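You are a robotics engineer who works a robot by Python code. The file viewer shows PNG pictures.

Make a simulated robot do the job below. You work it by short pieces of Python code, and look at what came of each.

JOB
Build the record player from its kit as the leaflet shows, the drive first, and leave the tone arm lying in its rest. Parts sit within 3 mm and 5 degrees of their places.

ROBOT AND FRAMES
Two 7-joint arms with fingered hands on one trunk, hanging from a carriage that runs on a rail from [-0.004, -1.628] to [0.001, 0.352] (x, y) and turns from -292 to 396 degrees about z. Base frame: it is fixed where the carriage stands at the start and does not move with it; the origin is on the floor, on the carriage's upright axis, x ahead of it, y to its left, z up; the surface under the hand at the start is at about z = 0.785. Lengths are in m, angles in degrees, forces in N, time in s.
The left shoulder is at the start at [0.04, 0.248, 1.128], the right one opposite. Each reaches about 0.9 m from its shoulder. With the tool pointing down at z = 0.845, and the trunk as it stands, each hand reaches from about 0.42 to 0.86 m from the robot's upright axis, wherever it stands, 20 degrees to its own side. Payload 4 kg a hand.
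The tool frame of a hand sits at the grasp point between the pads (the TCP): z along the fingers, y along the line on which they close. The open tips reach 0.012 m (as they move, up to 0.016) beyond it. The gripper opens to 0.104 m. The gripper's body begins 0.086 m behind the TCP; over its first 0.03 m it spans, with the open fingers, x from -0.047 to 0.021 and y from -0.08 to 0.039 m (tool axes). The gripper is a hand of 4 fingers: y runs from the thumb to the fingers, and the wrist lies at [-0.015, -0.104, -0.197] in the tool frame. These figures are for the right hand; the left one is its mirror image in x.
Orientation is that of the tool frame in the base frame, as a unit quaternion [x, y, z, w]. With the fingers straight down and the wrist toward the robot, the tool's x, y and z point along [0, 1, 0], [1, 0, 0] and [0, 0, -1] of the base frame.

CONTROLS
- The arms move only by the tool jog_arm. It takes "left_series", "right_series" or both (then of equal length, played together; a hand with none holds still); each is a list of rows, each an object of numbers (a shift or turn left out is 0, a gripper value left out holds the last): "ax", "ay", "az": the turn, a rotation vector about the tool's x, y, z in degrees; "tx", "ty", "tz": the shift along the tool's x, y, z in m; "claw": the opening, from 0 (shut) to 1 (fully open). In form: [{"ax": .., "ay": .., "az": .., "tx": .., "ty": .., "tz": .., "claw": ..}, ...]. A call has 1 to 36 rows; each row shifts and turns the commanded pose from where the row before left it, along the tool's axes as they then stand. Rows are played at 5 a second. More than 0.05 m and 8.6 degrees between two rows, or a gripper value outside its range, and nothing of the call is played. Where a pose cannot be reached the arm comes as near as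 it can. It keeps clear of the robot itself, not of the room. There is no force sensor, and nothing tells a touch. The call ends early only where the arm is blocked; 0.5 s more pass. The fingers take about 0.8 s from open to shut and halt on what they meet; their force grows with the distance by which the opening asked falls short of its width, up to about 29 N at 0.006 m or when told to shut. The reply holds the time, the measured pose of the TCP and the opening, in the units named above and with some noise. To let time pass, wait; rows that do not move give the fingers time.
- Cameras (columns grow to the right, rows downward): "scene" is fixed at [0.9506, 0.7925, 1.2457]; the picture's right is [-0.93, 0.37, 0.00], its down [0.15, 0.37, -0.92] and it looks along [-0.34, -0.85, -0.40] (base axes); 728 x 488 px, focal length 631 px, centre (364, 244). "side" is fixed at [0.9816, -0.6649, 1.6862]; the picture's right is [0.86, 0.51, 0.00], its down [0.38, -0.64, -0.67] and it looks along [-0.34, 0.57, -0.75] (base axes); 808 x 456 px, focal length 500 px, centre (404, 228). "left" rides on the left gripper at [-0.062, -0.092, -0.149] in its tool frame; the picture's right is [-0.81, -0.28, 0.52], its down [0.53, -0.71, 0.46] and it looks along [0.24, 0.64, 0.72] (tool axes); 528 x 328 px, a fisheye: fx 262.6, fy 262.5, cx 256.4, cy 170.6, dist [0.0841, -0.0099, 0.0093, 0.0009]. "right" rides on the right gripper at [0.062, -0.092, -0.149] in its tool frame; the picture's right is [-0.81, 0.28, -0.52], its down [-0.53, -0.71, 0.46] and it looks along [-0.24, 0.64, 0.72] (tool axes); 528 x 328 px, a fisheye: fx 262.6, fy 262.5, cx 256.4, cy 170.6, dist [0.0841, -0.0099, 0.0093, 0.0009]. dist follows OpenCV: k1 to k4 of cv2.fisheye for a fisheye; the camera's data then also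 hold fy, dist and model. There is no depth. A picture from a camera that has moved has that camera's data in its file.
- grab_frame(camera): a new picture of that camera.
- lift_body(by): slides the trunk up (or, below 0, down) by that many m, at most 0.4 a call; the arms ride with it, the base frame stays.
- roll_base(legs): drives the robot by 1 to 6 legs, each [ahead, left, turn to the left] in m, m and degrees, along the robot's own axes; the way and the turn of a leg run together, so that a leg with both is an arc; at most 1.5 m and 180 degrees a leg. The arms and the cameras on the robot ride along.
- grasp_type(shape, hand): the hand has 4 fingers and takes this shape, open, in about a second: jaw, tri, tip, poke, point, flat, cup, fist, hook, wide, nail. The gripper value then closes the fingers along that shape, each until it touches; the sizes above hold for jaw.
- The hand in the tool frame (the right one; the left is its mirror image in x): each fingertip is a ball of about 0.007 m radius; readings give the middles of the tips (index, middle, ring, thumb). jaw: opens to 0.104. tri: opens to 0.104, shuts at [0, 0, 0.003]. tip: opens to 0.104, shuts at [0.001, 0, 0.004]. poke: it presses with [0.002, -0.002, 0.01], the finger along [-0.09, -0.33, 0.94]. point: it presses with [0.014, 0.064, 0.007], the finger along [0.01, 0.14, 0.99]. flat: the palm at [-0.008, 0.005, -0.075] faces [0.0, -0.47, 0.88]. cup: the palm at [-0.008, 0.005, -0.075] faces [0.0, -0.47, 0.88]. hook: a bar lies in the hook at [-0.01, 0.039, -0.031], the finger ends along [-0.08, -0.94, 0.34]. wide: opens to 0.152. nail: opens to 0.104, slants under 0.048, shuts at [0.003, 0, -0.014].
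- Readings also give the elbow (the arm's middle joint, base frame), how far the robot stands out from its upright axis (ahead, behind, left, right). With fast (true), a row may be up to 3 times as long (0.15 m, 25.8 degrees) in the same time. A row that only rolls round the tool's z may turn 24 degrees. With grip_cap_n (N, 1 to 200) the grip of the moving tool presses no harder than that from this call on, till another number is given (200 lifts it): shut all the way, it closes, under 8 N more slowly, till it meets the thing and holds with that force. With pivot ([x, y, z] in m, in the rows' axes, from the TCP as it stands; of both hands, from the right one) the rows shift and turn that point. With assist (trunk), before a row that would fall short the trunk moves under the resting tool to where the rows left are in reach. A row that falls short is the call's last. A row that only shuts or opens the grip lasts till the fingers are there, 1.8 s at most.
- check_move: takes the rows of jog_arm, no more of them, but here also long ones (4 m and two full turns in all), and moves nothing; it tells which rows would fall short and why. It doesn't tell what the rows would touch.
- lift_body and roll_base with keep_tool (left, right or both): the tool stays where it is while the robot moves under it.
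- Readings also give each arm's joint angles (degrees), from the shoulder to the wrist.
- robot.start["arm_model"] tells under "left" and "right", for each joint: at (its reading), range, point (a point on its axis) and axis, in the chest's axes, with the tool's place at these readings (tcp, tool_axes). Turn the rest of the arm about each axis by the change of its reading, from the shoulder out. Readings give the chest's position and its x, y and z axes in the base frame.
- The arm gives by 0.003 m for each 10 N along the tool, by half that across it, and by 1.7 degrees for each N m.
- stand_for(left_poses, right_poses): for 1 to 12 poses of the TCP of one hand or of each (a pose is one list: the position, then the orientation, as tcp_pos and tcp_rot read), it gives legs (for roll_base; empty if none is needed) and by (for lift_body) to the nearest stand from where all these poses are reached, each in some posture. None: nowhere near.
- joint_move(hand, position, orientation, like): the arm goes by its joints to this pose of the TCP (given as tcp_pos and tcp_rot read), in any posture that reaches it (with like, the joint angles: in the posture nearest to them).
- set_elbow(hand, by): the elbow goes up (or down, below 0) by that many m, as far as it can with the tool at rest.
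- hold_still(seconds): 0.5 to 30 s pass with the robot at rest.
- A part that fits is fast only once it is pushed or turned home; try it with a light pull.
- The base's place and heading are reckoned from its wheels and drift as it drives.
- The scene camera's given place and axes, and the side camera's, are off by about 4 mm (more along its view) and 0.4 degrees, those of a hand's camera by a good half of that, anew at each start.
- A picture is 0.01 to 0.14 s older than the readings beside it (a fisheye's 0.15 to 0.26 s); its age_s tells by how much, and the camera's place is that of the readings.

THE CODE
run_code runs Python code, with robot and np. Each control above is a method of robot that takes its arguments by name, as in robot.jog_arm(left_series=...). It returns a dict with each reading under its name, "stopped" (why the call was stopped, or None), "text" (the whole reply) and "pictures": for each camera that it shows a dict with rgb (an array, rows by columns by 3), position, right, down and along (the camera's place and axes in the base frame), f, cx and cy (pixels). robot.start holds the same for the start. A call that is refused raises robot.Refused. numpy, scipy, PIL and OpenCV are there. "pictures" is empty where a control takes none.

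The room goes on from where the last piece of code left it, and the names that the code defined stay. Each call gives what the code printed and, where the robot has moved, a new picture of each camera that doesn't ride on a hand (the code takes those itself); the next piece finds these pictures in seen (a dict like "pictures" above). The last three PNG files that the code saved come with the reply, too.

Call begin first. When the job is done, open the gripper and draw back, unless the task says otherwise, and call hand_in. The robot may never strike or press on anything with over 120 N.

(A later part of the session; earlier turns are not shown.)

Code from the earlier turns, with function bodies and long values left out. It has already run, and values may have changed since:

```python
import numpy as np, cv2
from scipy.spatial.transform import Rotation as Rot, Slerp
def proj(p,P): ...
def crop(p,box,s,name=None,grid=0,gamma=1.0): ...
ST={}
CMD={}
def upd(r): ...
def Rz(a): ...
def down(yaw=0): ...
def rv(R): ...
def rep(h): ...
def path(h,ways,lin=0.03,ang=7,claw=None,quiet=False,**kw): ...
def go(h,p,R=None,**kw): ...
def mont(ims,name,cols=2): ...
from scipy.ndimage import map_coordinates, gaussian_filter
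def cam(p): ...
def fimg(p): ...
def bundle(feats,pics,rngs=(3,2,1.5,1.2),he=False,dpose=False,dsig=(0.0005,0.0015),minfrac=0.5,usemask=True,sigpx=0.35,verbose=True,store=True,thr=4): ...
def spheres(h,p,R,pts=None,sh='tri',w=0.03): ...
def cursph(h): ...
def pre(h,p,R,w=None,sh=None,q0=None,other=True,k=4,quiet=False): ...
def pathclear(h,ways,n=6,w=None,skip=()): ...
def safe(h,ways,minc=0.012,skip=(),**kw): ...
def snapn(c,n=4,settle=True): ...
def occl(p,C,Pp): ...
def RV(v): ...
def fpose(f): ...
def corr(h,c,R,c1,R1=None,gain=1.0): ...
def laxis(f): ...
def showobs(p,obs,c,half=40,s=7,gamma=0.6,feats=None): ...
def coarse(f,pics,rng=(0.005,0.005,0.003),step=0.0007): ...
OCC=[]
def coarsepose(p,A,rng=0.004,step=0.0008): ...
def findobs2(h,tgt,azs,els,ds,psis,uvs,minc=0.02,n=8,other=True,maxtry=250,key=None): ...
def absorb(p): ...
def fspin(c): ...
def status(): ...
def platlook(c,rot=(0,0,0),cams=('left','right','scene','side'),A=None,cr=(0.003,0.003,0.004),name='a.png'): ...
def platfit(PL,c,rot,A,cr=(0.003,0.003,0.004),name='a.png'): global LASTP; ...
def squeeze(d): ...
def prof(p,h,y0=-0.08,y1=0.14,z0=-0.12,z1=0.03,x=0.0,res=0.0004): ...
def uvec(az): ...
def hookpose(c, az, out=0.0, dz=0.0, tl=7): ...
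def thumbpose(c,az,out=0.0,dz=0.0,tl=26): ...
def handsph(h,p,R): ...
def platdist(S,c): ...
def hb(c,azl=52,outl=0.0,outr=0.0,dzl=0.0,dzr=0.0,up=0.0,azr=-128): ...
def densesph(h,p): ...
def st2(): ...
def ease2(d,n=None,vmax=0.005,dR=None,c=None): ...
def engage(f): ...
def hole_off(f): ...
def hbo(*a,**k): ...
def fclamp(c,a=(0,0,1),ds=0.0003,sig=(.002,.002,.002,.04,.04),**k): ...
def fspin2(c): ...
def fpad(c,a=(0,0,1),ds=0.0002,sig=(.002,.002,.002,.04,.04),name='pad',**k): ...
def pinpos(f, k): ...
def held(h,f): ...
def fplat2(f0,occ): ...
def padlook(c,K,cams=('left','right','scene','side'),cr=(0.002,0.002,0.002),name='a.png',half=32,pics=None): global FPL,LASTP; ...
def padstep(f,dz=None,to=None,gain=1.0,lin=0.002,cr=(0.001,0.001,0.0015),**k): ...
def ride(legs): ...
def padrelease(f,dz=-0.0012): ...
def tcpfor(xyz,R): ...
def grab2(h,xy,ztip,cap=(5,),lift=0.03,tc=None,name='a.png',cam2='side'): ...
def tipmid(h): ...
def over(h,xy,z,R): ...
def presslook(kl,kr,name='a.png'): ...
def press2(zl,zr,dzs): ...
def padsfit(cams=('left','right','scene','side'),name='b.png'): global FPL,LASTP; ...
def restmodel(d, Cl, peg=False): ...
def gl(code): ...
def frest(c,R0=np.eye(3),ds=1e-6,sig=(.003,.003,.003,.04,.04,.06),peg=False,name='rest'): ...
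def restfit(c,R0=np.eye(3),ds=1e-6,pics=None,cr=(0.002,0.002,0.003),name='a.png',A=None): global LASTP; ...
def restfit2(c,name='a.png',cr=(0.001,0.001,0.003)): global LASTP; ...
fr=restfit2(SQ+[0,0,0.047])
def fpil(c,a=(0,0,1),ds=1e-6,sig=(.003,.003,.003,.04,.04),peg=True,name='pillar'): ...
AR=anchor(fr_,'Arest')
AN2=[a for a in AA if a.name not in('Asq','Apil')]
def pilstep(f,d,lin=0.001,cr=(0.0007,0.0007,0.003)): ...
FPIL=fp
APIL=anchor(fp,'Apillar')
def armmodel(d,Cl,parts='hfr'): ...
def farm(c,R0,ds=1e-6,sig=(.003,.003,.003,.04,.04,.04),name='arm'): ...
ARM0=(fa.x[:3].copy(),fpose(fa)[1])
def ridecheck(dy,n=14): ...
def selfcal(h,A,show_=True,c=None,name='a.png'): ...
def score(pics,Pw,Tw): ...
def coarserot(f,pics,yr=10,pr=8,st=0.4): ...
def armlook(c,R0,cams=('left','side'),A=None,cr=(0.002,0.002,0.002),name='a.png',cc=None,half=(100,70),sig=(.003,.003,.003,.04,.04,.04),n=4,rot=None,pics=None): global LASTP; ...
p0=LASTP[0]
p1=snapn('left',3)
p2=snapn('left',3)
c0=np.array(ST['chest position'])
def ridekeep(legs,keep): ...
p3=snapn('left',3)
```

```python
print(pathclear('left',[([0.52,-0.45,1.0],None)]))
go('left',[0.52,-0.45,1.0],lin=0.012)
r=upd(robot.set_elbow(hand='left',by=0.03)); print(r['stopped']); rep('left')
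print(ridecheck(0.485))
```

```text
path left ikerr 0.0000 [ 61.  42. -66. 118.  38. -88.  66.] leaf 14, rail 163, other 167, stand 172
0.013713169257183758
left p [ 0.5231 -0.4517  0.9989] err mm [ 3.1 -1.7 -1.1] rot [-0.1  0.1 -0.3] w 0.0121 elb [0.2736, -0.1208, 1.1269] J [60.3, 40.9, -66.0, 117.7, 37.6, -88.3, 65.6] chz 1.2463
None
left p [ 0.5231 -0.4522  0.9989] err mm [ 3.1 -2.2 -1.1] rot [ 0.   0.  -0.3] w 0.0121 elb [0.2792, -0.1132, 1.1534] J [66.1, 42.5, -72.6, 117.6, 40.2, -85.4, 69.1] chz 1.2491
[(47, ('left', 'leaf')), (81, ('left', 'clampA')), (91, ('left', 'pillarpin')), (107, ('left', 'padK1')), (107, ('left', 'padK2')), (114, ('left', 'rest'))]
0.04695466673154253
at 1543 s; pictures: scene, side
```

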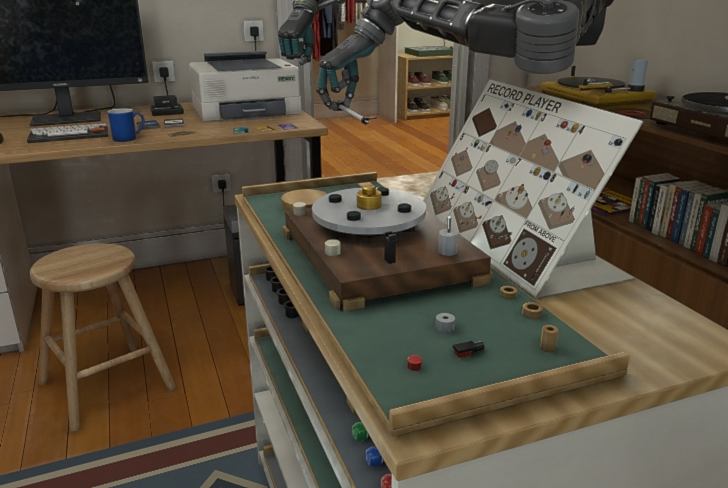

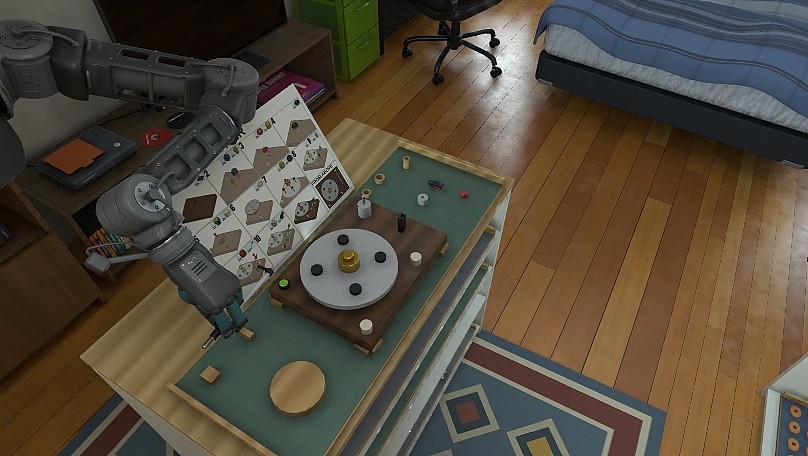

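```python
ride([[0,0.485,0]])
safe('left',[([0.505,0.01,0.96],down(-48)),([0.4932,-0.016,0.945],down(-95.3))],minc=0.015,lin=0.012,ang=2.5)
OCC[:]=[(0.5636,-0.1783,0.103,0.858,0.874)]
AQ=AN2+[AR,APIL]
fa=armlook(CMD['left'][0]+[0,0,-0.0055],np.eye(3),cams=('left','scene','side'),A=AQ,rot=(8,6),cr=(0.004,0.004,0.003))
```

```text
None
chest [-0.0002 -0.076   1.2479] [0.   0.   0.25]
left p [0.5235 0.035  0.9982] err mm [ 1.4 -2.5 -1.8] rot [ 0.   0.  -0.3] w 0.0121 elb [0.2791, 0.3701, 1.1511] J [66.1, 42.5, -72.6, 117.6, 40.2, -85.4, 69.1] chz 1.2479
right p [ 0.5201 -0.2729  1.0317] err mm [-2.5  0.2  1.7] rot [0.2 0.2 0.4] w 0.0001 elb [0.2061, -0.6048, 1.213] J [75.7, 64.9, -76.7, 115.8, 77.8, -56.5, 11.8] chz 1.2479
path left ikerr 0.0000 [ 64.  39. -73.  96.  96. -65. -47.] pillarpin 36, pillar 61, platter 84, rest 88
left p [ 0.4947 -0.0182  0.9449] err mm [ 1.5 -2.2 -0.1] rot [-0.2  0.  -0.2] w 0.0121 elb [0.2872, 0.3497, 1.1407] J [65.5, 38.5, -74.4, 95.5, 97.5, -64.5, -47.3] chz 1.2468
coarserot -1.2 3.2
coarserot 2.0 0.6
arm [493.13 -20.06 940.28] yaw 1.10 pitch(up) -3.65 roll -0.01 [86, 136, 101] [('left', [2.0, -1.9, -1.0])]
at 1556 s; pictures: scene, side, a.png
```

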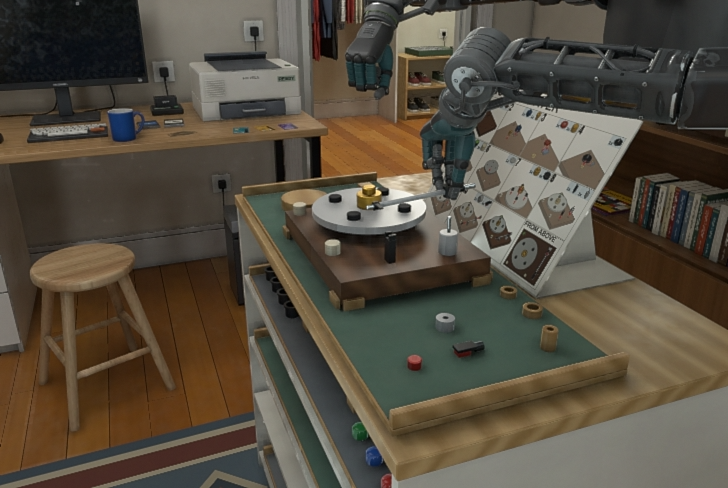

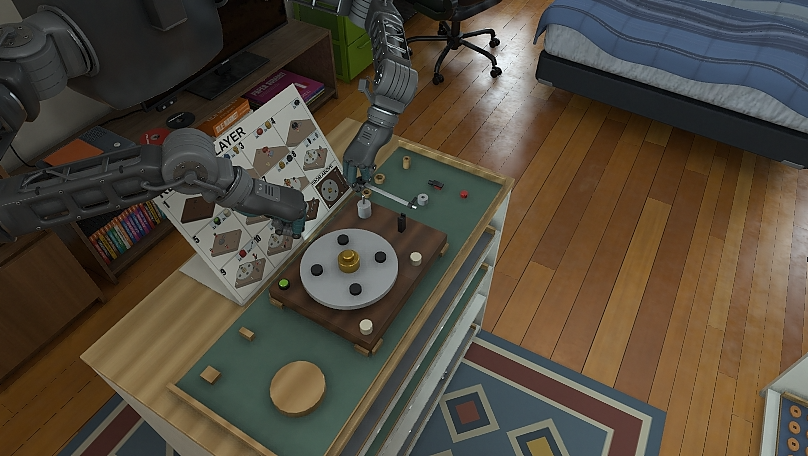

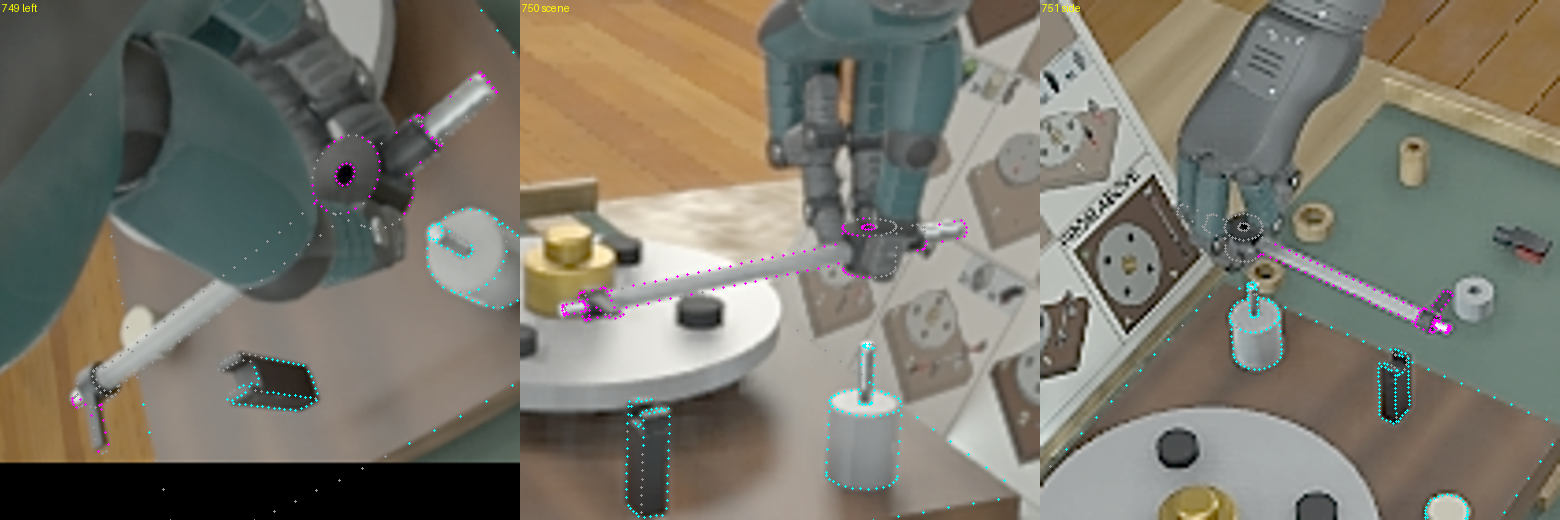

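```python
PIN=FPIL.x[:3]+laxis(FPIL)*0.0258; print(PIN)
t,Rf=fpose(fa); pn,Rn=corr('left',t,Rf,PIN+[0,0,0.009+0.016],np.eye(3))
safe('left',[(pn,Rn)],minc=0.005,lin=0.004,ang=1.5)
pz=pn-[0,0,0.016+0.026]; s,c_=pre('left',pz,Rn,other=False,k=6)
O=np.r_[spheres('left',pz,Rn,s[3],'tri',0.04),cursph('left'),[[x,-0.016,0.90,0.025] for x in np.arange(0.45,0.66,0.03)]]
OB=findobs2('right',PIN+[0,0,0.003],[-130,-115,-100,-85,-70],[6,11,16],[0.2,0.24,0.28],[-60,-40,-20,0],[(330,170),(300,110),(260,80),(200,90)],minc=0.022,n=10,other=O,maxtry=200)
```

```text
[ 0.4928 -0.0162  0.8983]
path left ikerr 0.0000 [ 64.  40. -75.  98.  94. -61. -49.] pillarpin 19, pillar 43, platter 75, plinth 77
left p [ 0.4939 -0.0139  0.9266] err mm [ 1.2 -1.7 -1.4] rot [-0.1  0.1 -0.4] w 0.0121 elb [0.2809, 0.3586, 1.1352] J [63.8, 39.8, -75.1, 97.3, 94.5, -61.7, -49.7] chz 1.2468
pre left [ 61.  39. -77.  95.  93. -58. -52.] err 0.0000 0.0 | pillar 1, pillarpin 2, plinth 35, platter 50, rest 65, padK1 73
59
0 (-115, 11, 0.24, (260, 80), -60) [ 0.5431 -0.1283  0.9257] [ 50.  50. -80. 115.  11. -24. -16.] other 25, padK1 33, leaf 33
1 (-85, 11, 0.24, (260, 80), -60) [ 0.5924 -0.0882  0.9257] [  41.   34.  -54.   88.  103.  -42. -127.] clampA 23, other 29, padK2 42
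2 (-115, 16, 0.24, (200, 90), -40) [ 0.5433 -0.128   0.9247] [ 51.  51. -78. 111.  36. -16. -12.] clampA 36, other 38, padK1 44
3 (-115, 11, 0.28, (260, 80), -60) [ 0.5265 -0.1639  0.9333] [ 49.  57. -78. 120.  12. -21. -17.] leaf 33, clampA 39, padK1 44
4 (-115, 16, 0.24, (200, 90), -60) [ 0.5417 -0.1176  0.9553] [ 48.  51. -74. 116.  20. -17. -17.] other 27, leaf 42, clampA 59
5 (-115, 11, 0.28, (300, 110), -60) [ 0.5166 -0.1557  0.9149] [ 60.  55. -91. 120.  19. -26. -27.] padK1 27, platter 30, clampA 39
6 (-115, 16, 0.24, (260, 80), -60) [ 0.5441 -0.1261  0.9326] [ 59.  49. -86. 116.  18. -29. -18.] other 26, padK1 40, clampA 43
7 (-85, 16, 0.24, (200, 90), -40) [ 0.5924 -0.0878  0.9247] [  44.   29.  -51.   80.  108.  -52. -106.] clampA 25, other 36, leaf 43
8 (-100, 16, 0.24, (200, 90), -60) [ 0.5663 -0.1015  0.9553] [  42.   44.  -61.  103.   96.  -24. -101.] other 24, clampA 47, leaf 61
9 (-115, 16, 0.28, (200, 90), -40) [ 0.527  -0.1629  0.9357] [ 53.  58. -79. 116.  40. -13. -14.] clampA 42, leaf 53, padK1 58
at 1557 s; pictures: scene, side
```

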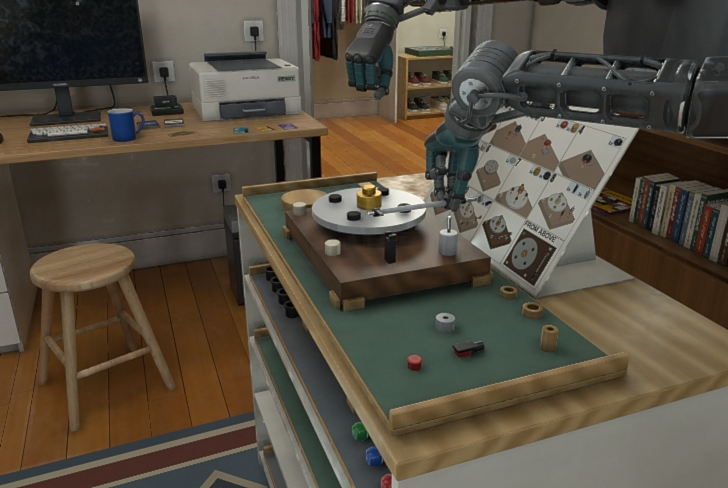

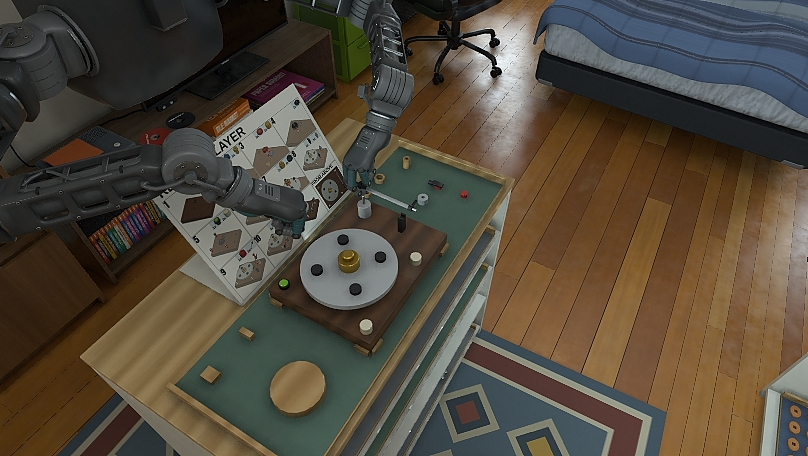

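```python
p_,R_=OB[2]
safe('right',[(p_+[0,-0.03,0.05],R_),(p_,R_,0.012)],minc=0.022,lin=0.02,ang=4)
def armrep(f):
    t,R=fpose(f); b=t-R[:,2]*0.009; k=t+R[:,0]*0.1002
    print('  hub bottom-pin',np.round((b-PIN)*1000,2),'hub top xy',np.round((t+R[:,2]*0.009-PIN)[:2]*1000,2),'tube at rest: y %.2f z %.2f'%((k[1]-fr.x[1])*1000,k[2]*1000)); return b-PIN
C4=('left','right','scene','side')
fa=armlook(PIN+[0,0,0.025],np.eye(3),cams=C4,A=AQ,rot=(3,3),cr=(0.003,0.003,0.003),cc=PIN+[0,0,0.012],half=(45,28)); armrep(fa)
```

```text
path right ikerr 0.0000 [ 53.  51. -79. 111.  35. -15. -10.] clampA 36, other 40, padK1 44, platter 54
right p [ 0.5392 -0.128   0.9288] err mm [-4.1  0.   4.1] rot [0.3 0.1 0.2] w 0.0001 elb [0.2241, -0.561, 1.1152] J [51.5, 51.7, -77.9, 111.9, 35.8, -15.5, -11.2] chz 1.2468
coarserot -0.6 0.2
coarserot -0.0 -0.0
arm [492.12 -15.15 923.48] yaw -0.76 pitch(up) -0.49 roll 0.60 [95, 64, 128, 102] [('left', [1.7, -1.7, -1.6]), ('right', [-4.6, -0.4, 2.6])]
  hub bottom-pin [-0.77  1.15 16.22] hub top xy [-0.62  0.96] tube at rest: y 0.16 z 922.62
at 1562 s; pictures: scene, side, a.png
```

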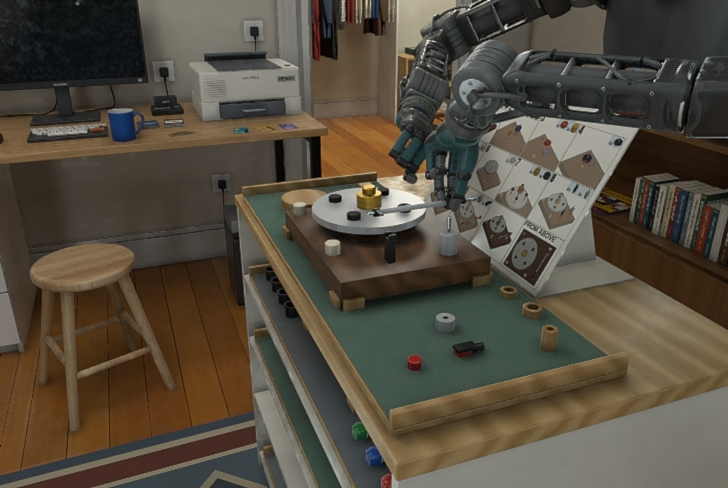

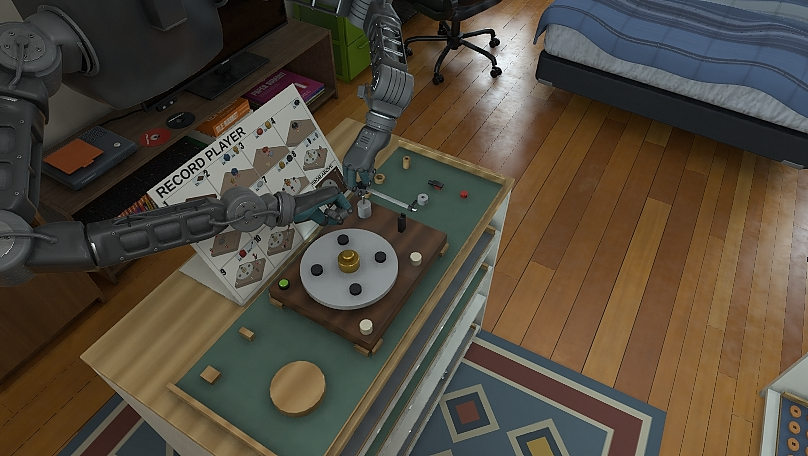

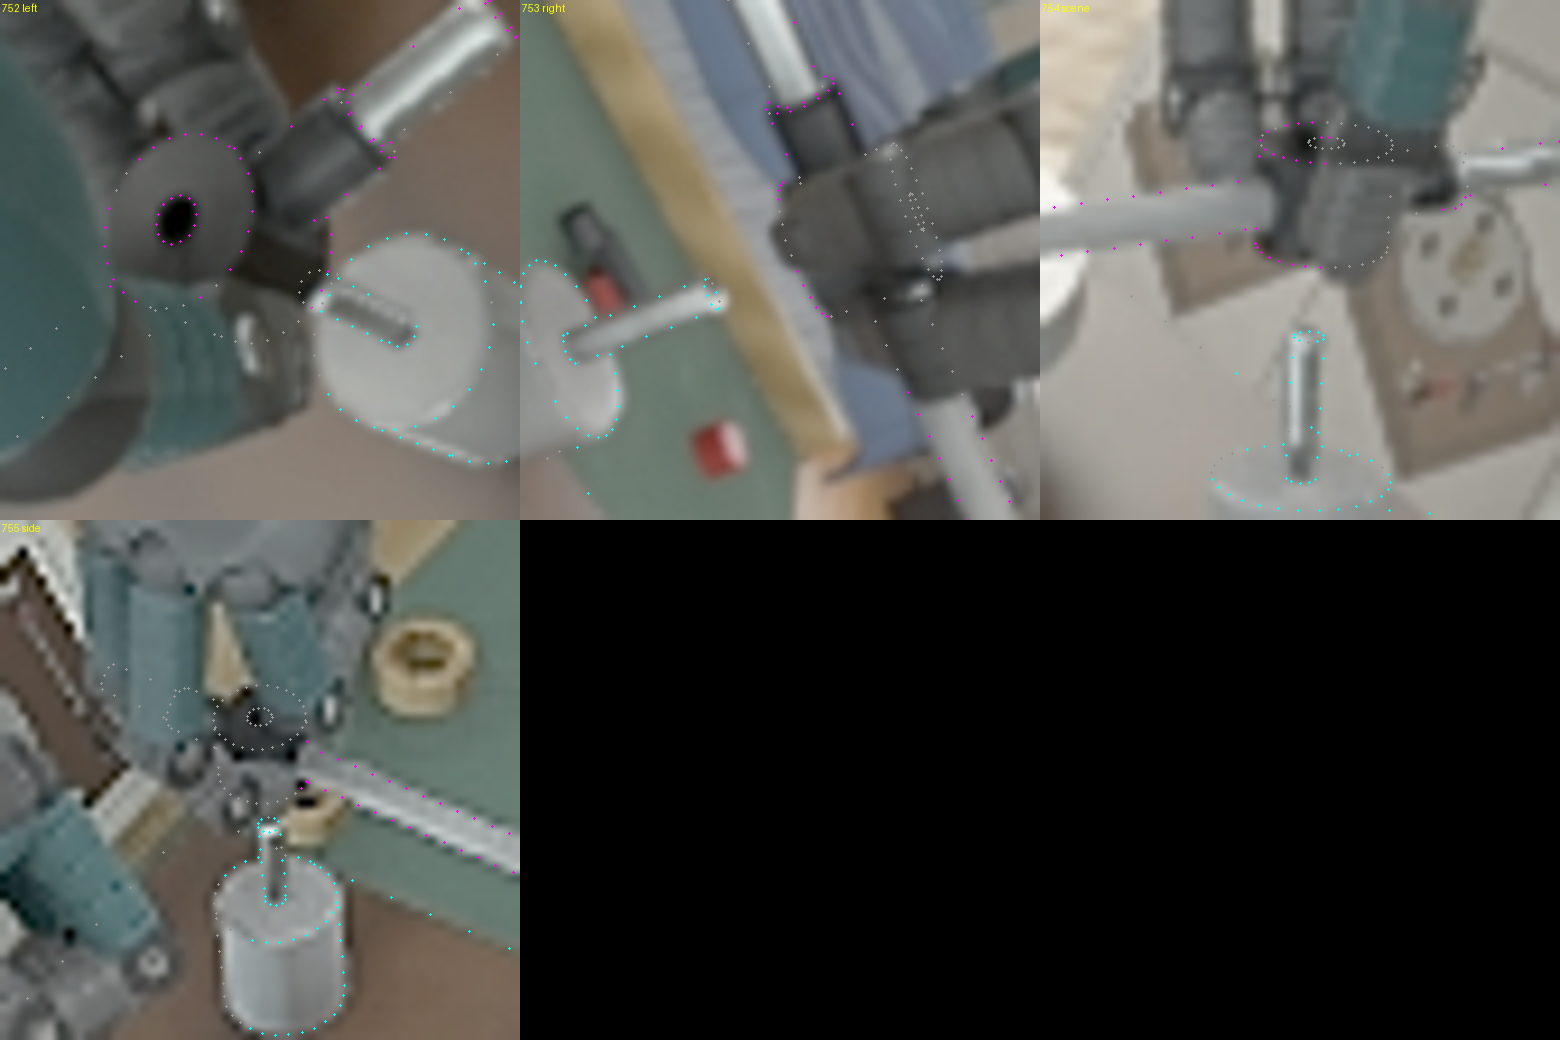

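```python
def armto(f,gap,gain=1.0,rg=1.0,lin=0.002,last=0.002,**k):
    t,Rf=fpose(f); b=t-Rf[:,2]*0.009
    b1=np.r_[b[:2]+(PIN[:2]-b[:2])*gain,PIN[2]+gap]
    pn,Rn=corr('left',b,Rf,b1,np.eye(3),gain=rg)
    up=max(last,(b[2]-b1[2])*0.5) if b[2]>b1[2]+last else last
    path('left',[(pn+[0,0,up],Rn),(pn,Rn,min(lin,0.0015))],lin=lin,ang=1)
    g=armlook(b1+[0,0,0.009],RV(np.radians(rv(Rf))*(1-rg)),cams=C4,A=AQ,cr=(0.0015,0.0015,0.002),cc=PIN+[0,0,0.006],half=(45,28),sig=(.003,.003,.003,.02,.02,.02),**k); armrep(g); return g
fa=armto(fa,0.003,rot=(1.5,1.5))
```

```text
left p [ 0.4943 -0.0146  0.9138] err mm [ 1.  -1.4 -0.9] rot [ 0.2 -0.3 -0.3] w 0.0121 elb [0.2799, 0.3605, 1.1326] J [62.4, 39.9, -75.4, 97.4, 92.8, -59.5, -49.5] chz 1.2468
coarserot 0.1 -0.3
coarserot -0.0 -0.0
arm [493.09 -15.96 910.29] yaw -0.06 pitch(up) 0.26 roll 0.38 [90, 65, 138, 100] [('left', [2.1, -1.7, -1.9]), ('right', [-4.5, -0.7, 2.8])]
  hub bottom-pin [0.32 0.31 3.03] hub top xy [0.24 0.19] tube at rest: y 0.56 z 910.75
at 1565 s; pictures: scene, side, a.png
```

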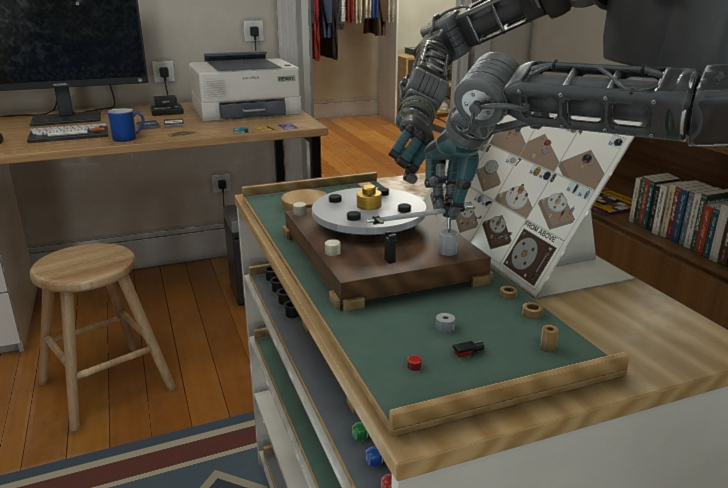

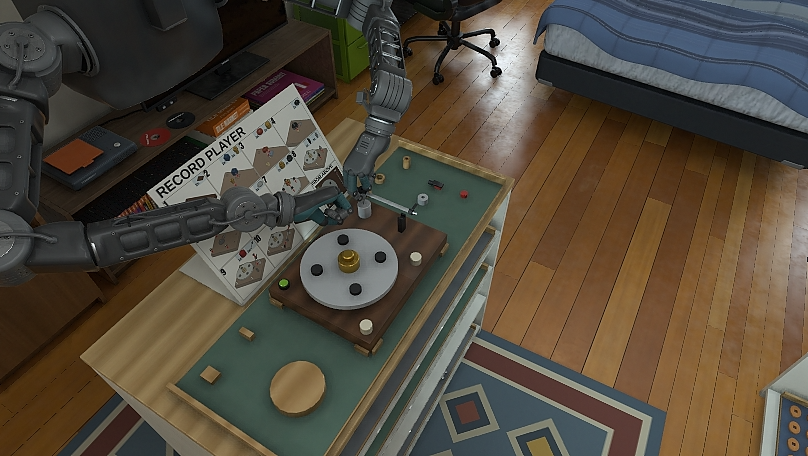

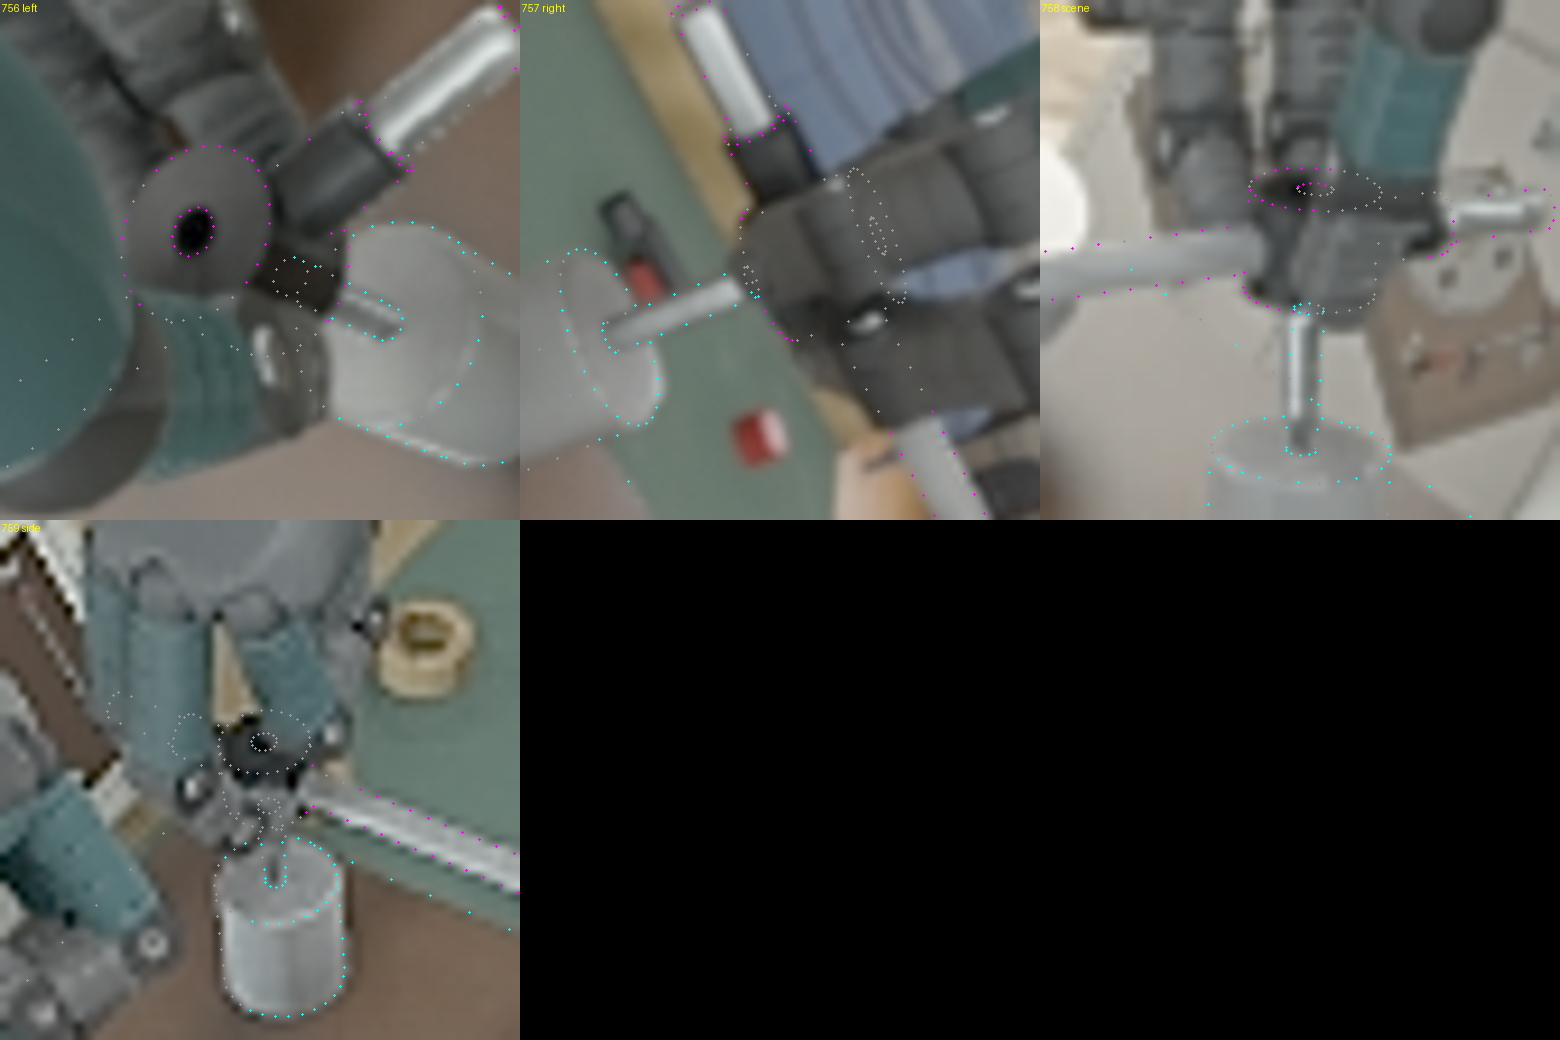

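```python
fa=armto(fa,-0.0025,gain=0.7,rg=0.0,lin=0.001,last=0.004)
```

```text
left p [ 0.4952 -0.0155  0.9077] err mm [ 2.1 -2.1 -1.5] rot [ 0.2 -0.3 -0.3] w 0.0121 elb [0.2752, 0.3567, 1.1306] J [61.9, 39.7, -75.6, 97.0, 92.5, -59.1, -49.9] chz 1.2468
arm [493.18 -16.35 904.35] yaw 0.14 pitch(up) 0.36 roll 1.51 [88, 62, 128, 101] [('left', [2.4, -1.9, -2.1]), ('right', [-4.7, -0.8, 3.0])]
  hub bottom-pin [ 0.42  0.1  -2.9 ] hub top xy [ 0.31 -0.38] tube at rest: y 0.52 z 904.97
at 1567 s; pictures: scene, side, a.png
```

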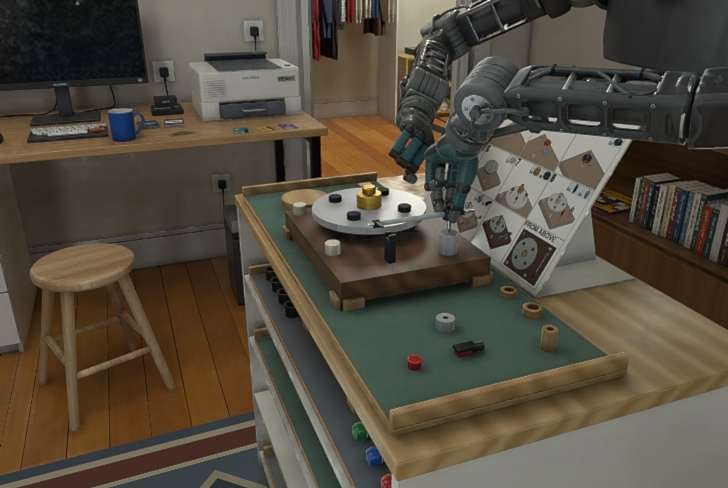

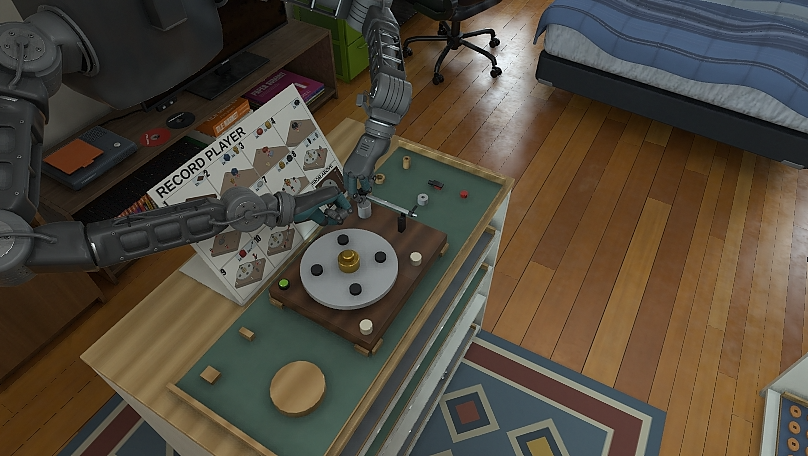

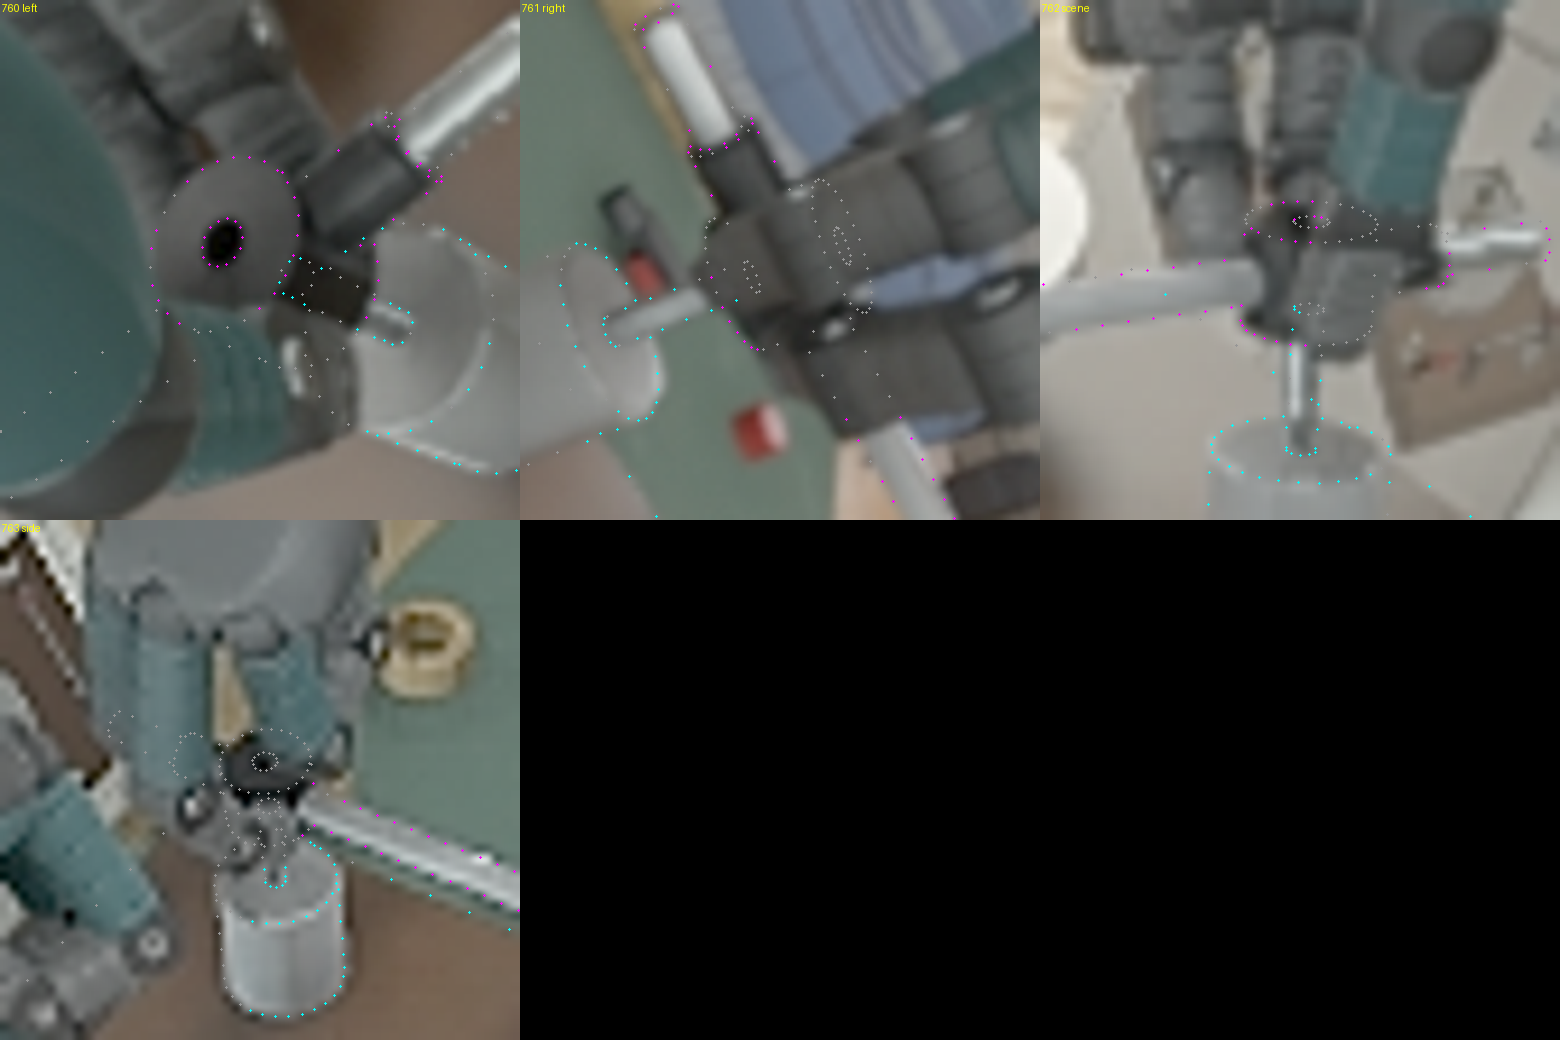

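```python
def armdown(f,dz,yaw=0,dxy=(0,0),**k):
    t,Rf=fpose(f); pn,Rn=corr('left',t,np.eye(3),t+[dxy[0],dxy[1],0],Rz(yaw))
    path('left',[(pn,Rn),(pn+[0,0,dz],Rn)],lin=0.001,ang=0.5)
    g=armlook(t+[0,0,dz],Rz(yaw+np.degrees(np.arctan2(Rf[1,0],Rf[0,0]))),cams=C4,A=AQ,cr=(0.001,0.001,0.003),sig=(.003,.003,.003,.015,.02,.02),**k); armrep(g); return g
fa=armdown(fa,-0.0135,yaw=-0.2,dxy=(-0.0002,0.0001),rot=(1.5,1.5),half=(100,60))
```

```text
left p [ 0.4938 -0.015   0.8943] err mm [ 0.9 -1.7 -1.4] rot [ 0.2 -0.3 -0.1] w 0.0121 elb [0.2754, 0.357, 1.1203] J [60.7, 39.3, -75.9, 96.0, 91.9, -58.1, -50.9] chz 1.2468
coarserot 0.5 0.1
coarserot 0.2 -0.0
arm [492.7  -16.31 890.13] yaw 0.43 pitch(up) 0.09 roll 0.31 [87, 82, 126, 97] [('left', [1.8, -1.1, -1.7]), ('right', [-4.5, -0.7, 2.7])]
  hub bottom-pin [ -0.1   -0.05 -17.12] hub top xy [-0.13 -0.15] tube at rest: y 1.08 z 890.29
at 1570 s; pictures: scene, side, a.png
```

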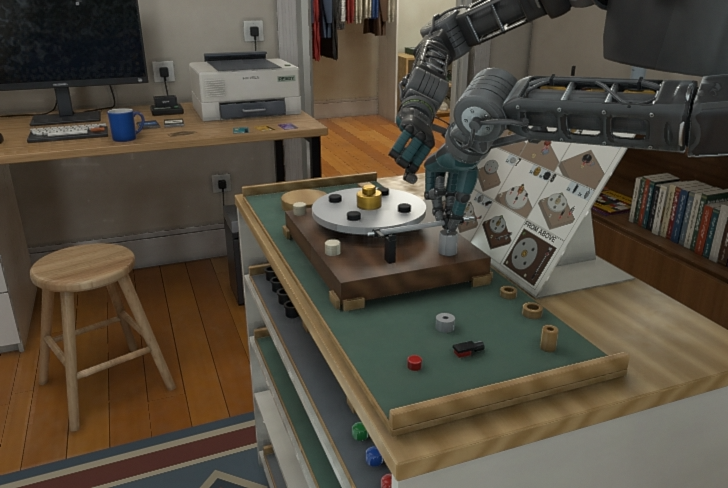

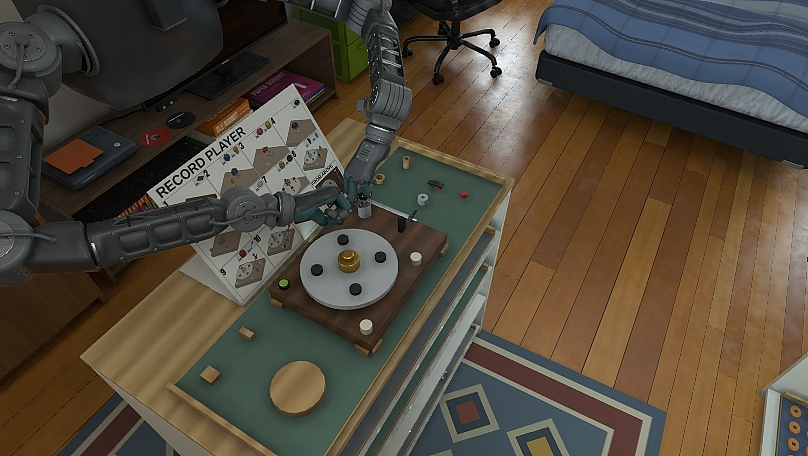

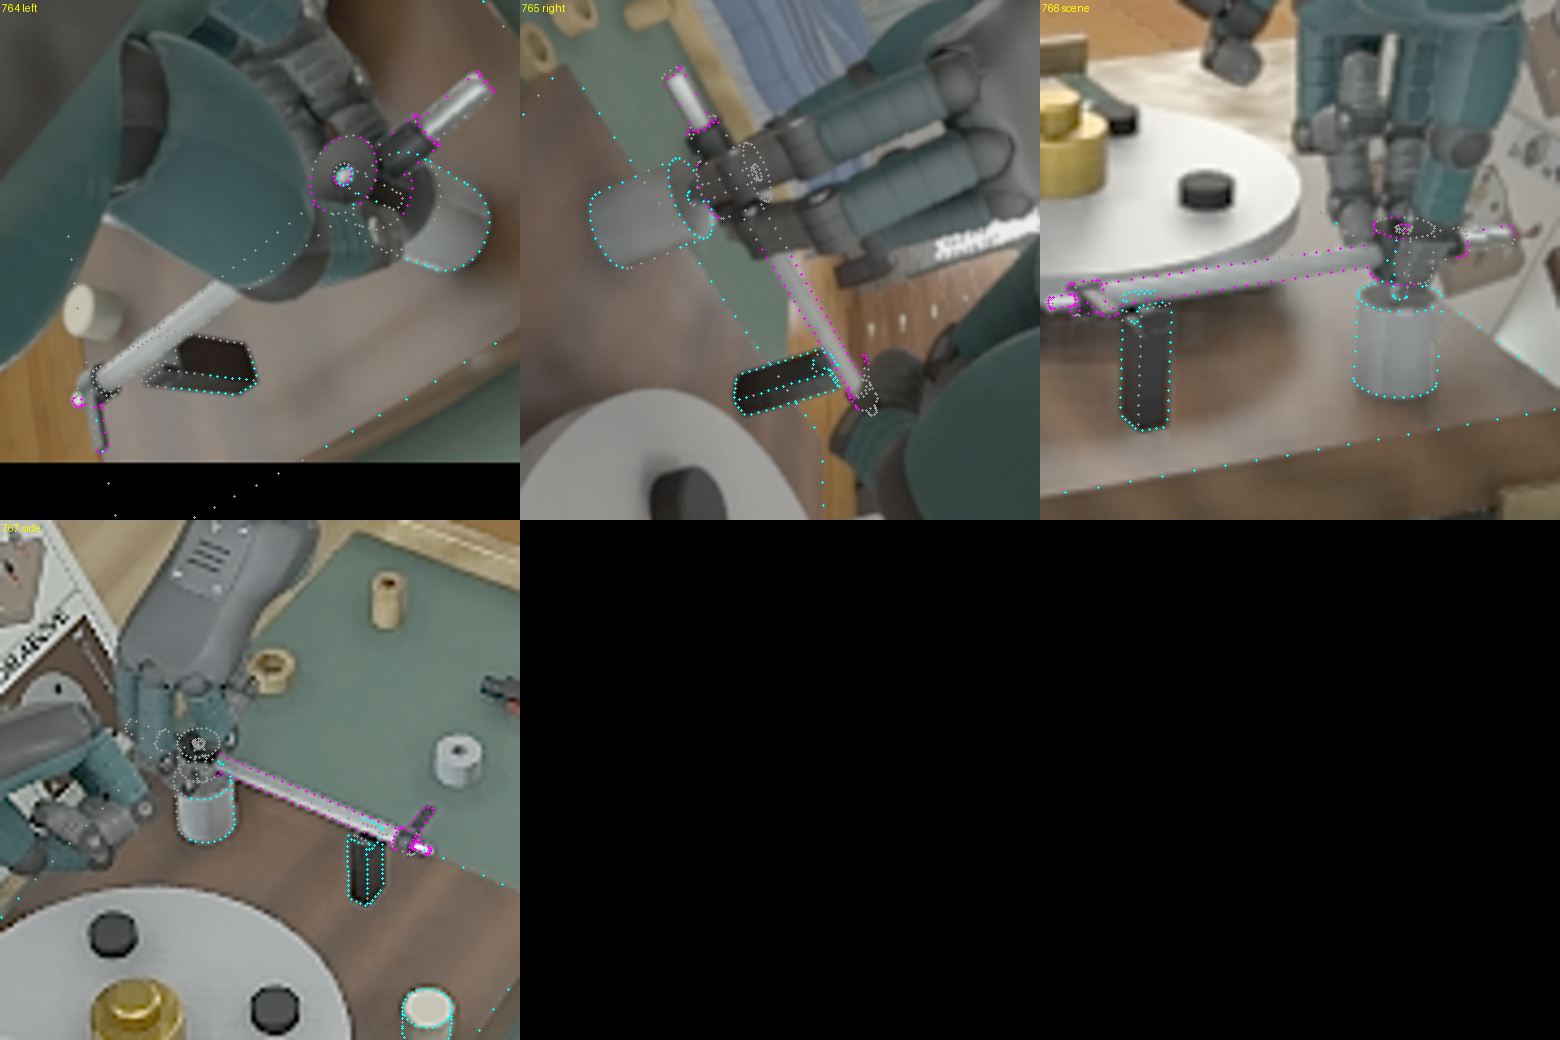

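```python
fa=armdown(fa,-0.0085,yaw=-0.45,rot=(1.5,1.5),half=(100,60))
```

```text
left p [ 0.4956 -0.0153  0.8845] err mm [ 2.7 -2.  -2.7] rot [ 0.1 -0.3 -0.1] w 0.0131 elb [0.2792, 0.3559, 1.1219] J [60.6, 39.0, -77.1, 95.0, 92.4, -57.2, -52.3] chz 1.2481
coarserot 0.5 0.1
coarserot -0.0 0.4
arm [492.48 -15.85 882.6 ] yaw 0.19 pitch(up) -0.39 roll -0.20 [94, 102, 119, 97] [('left', [1.6, -1.6, -1.5]), ('right', [-4.5, -0.7, 2.8])]
  hub bottom-pin [ -0.39   0.32 -24.65] hub top xy [-0.27  0.39] tube at rest: y 1.12 z 881.91
at 1573 s; pictures: scene, side, a.png
```

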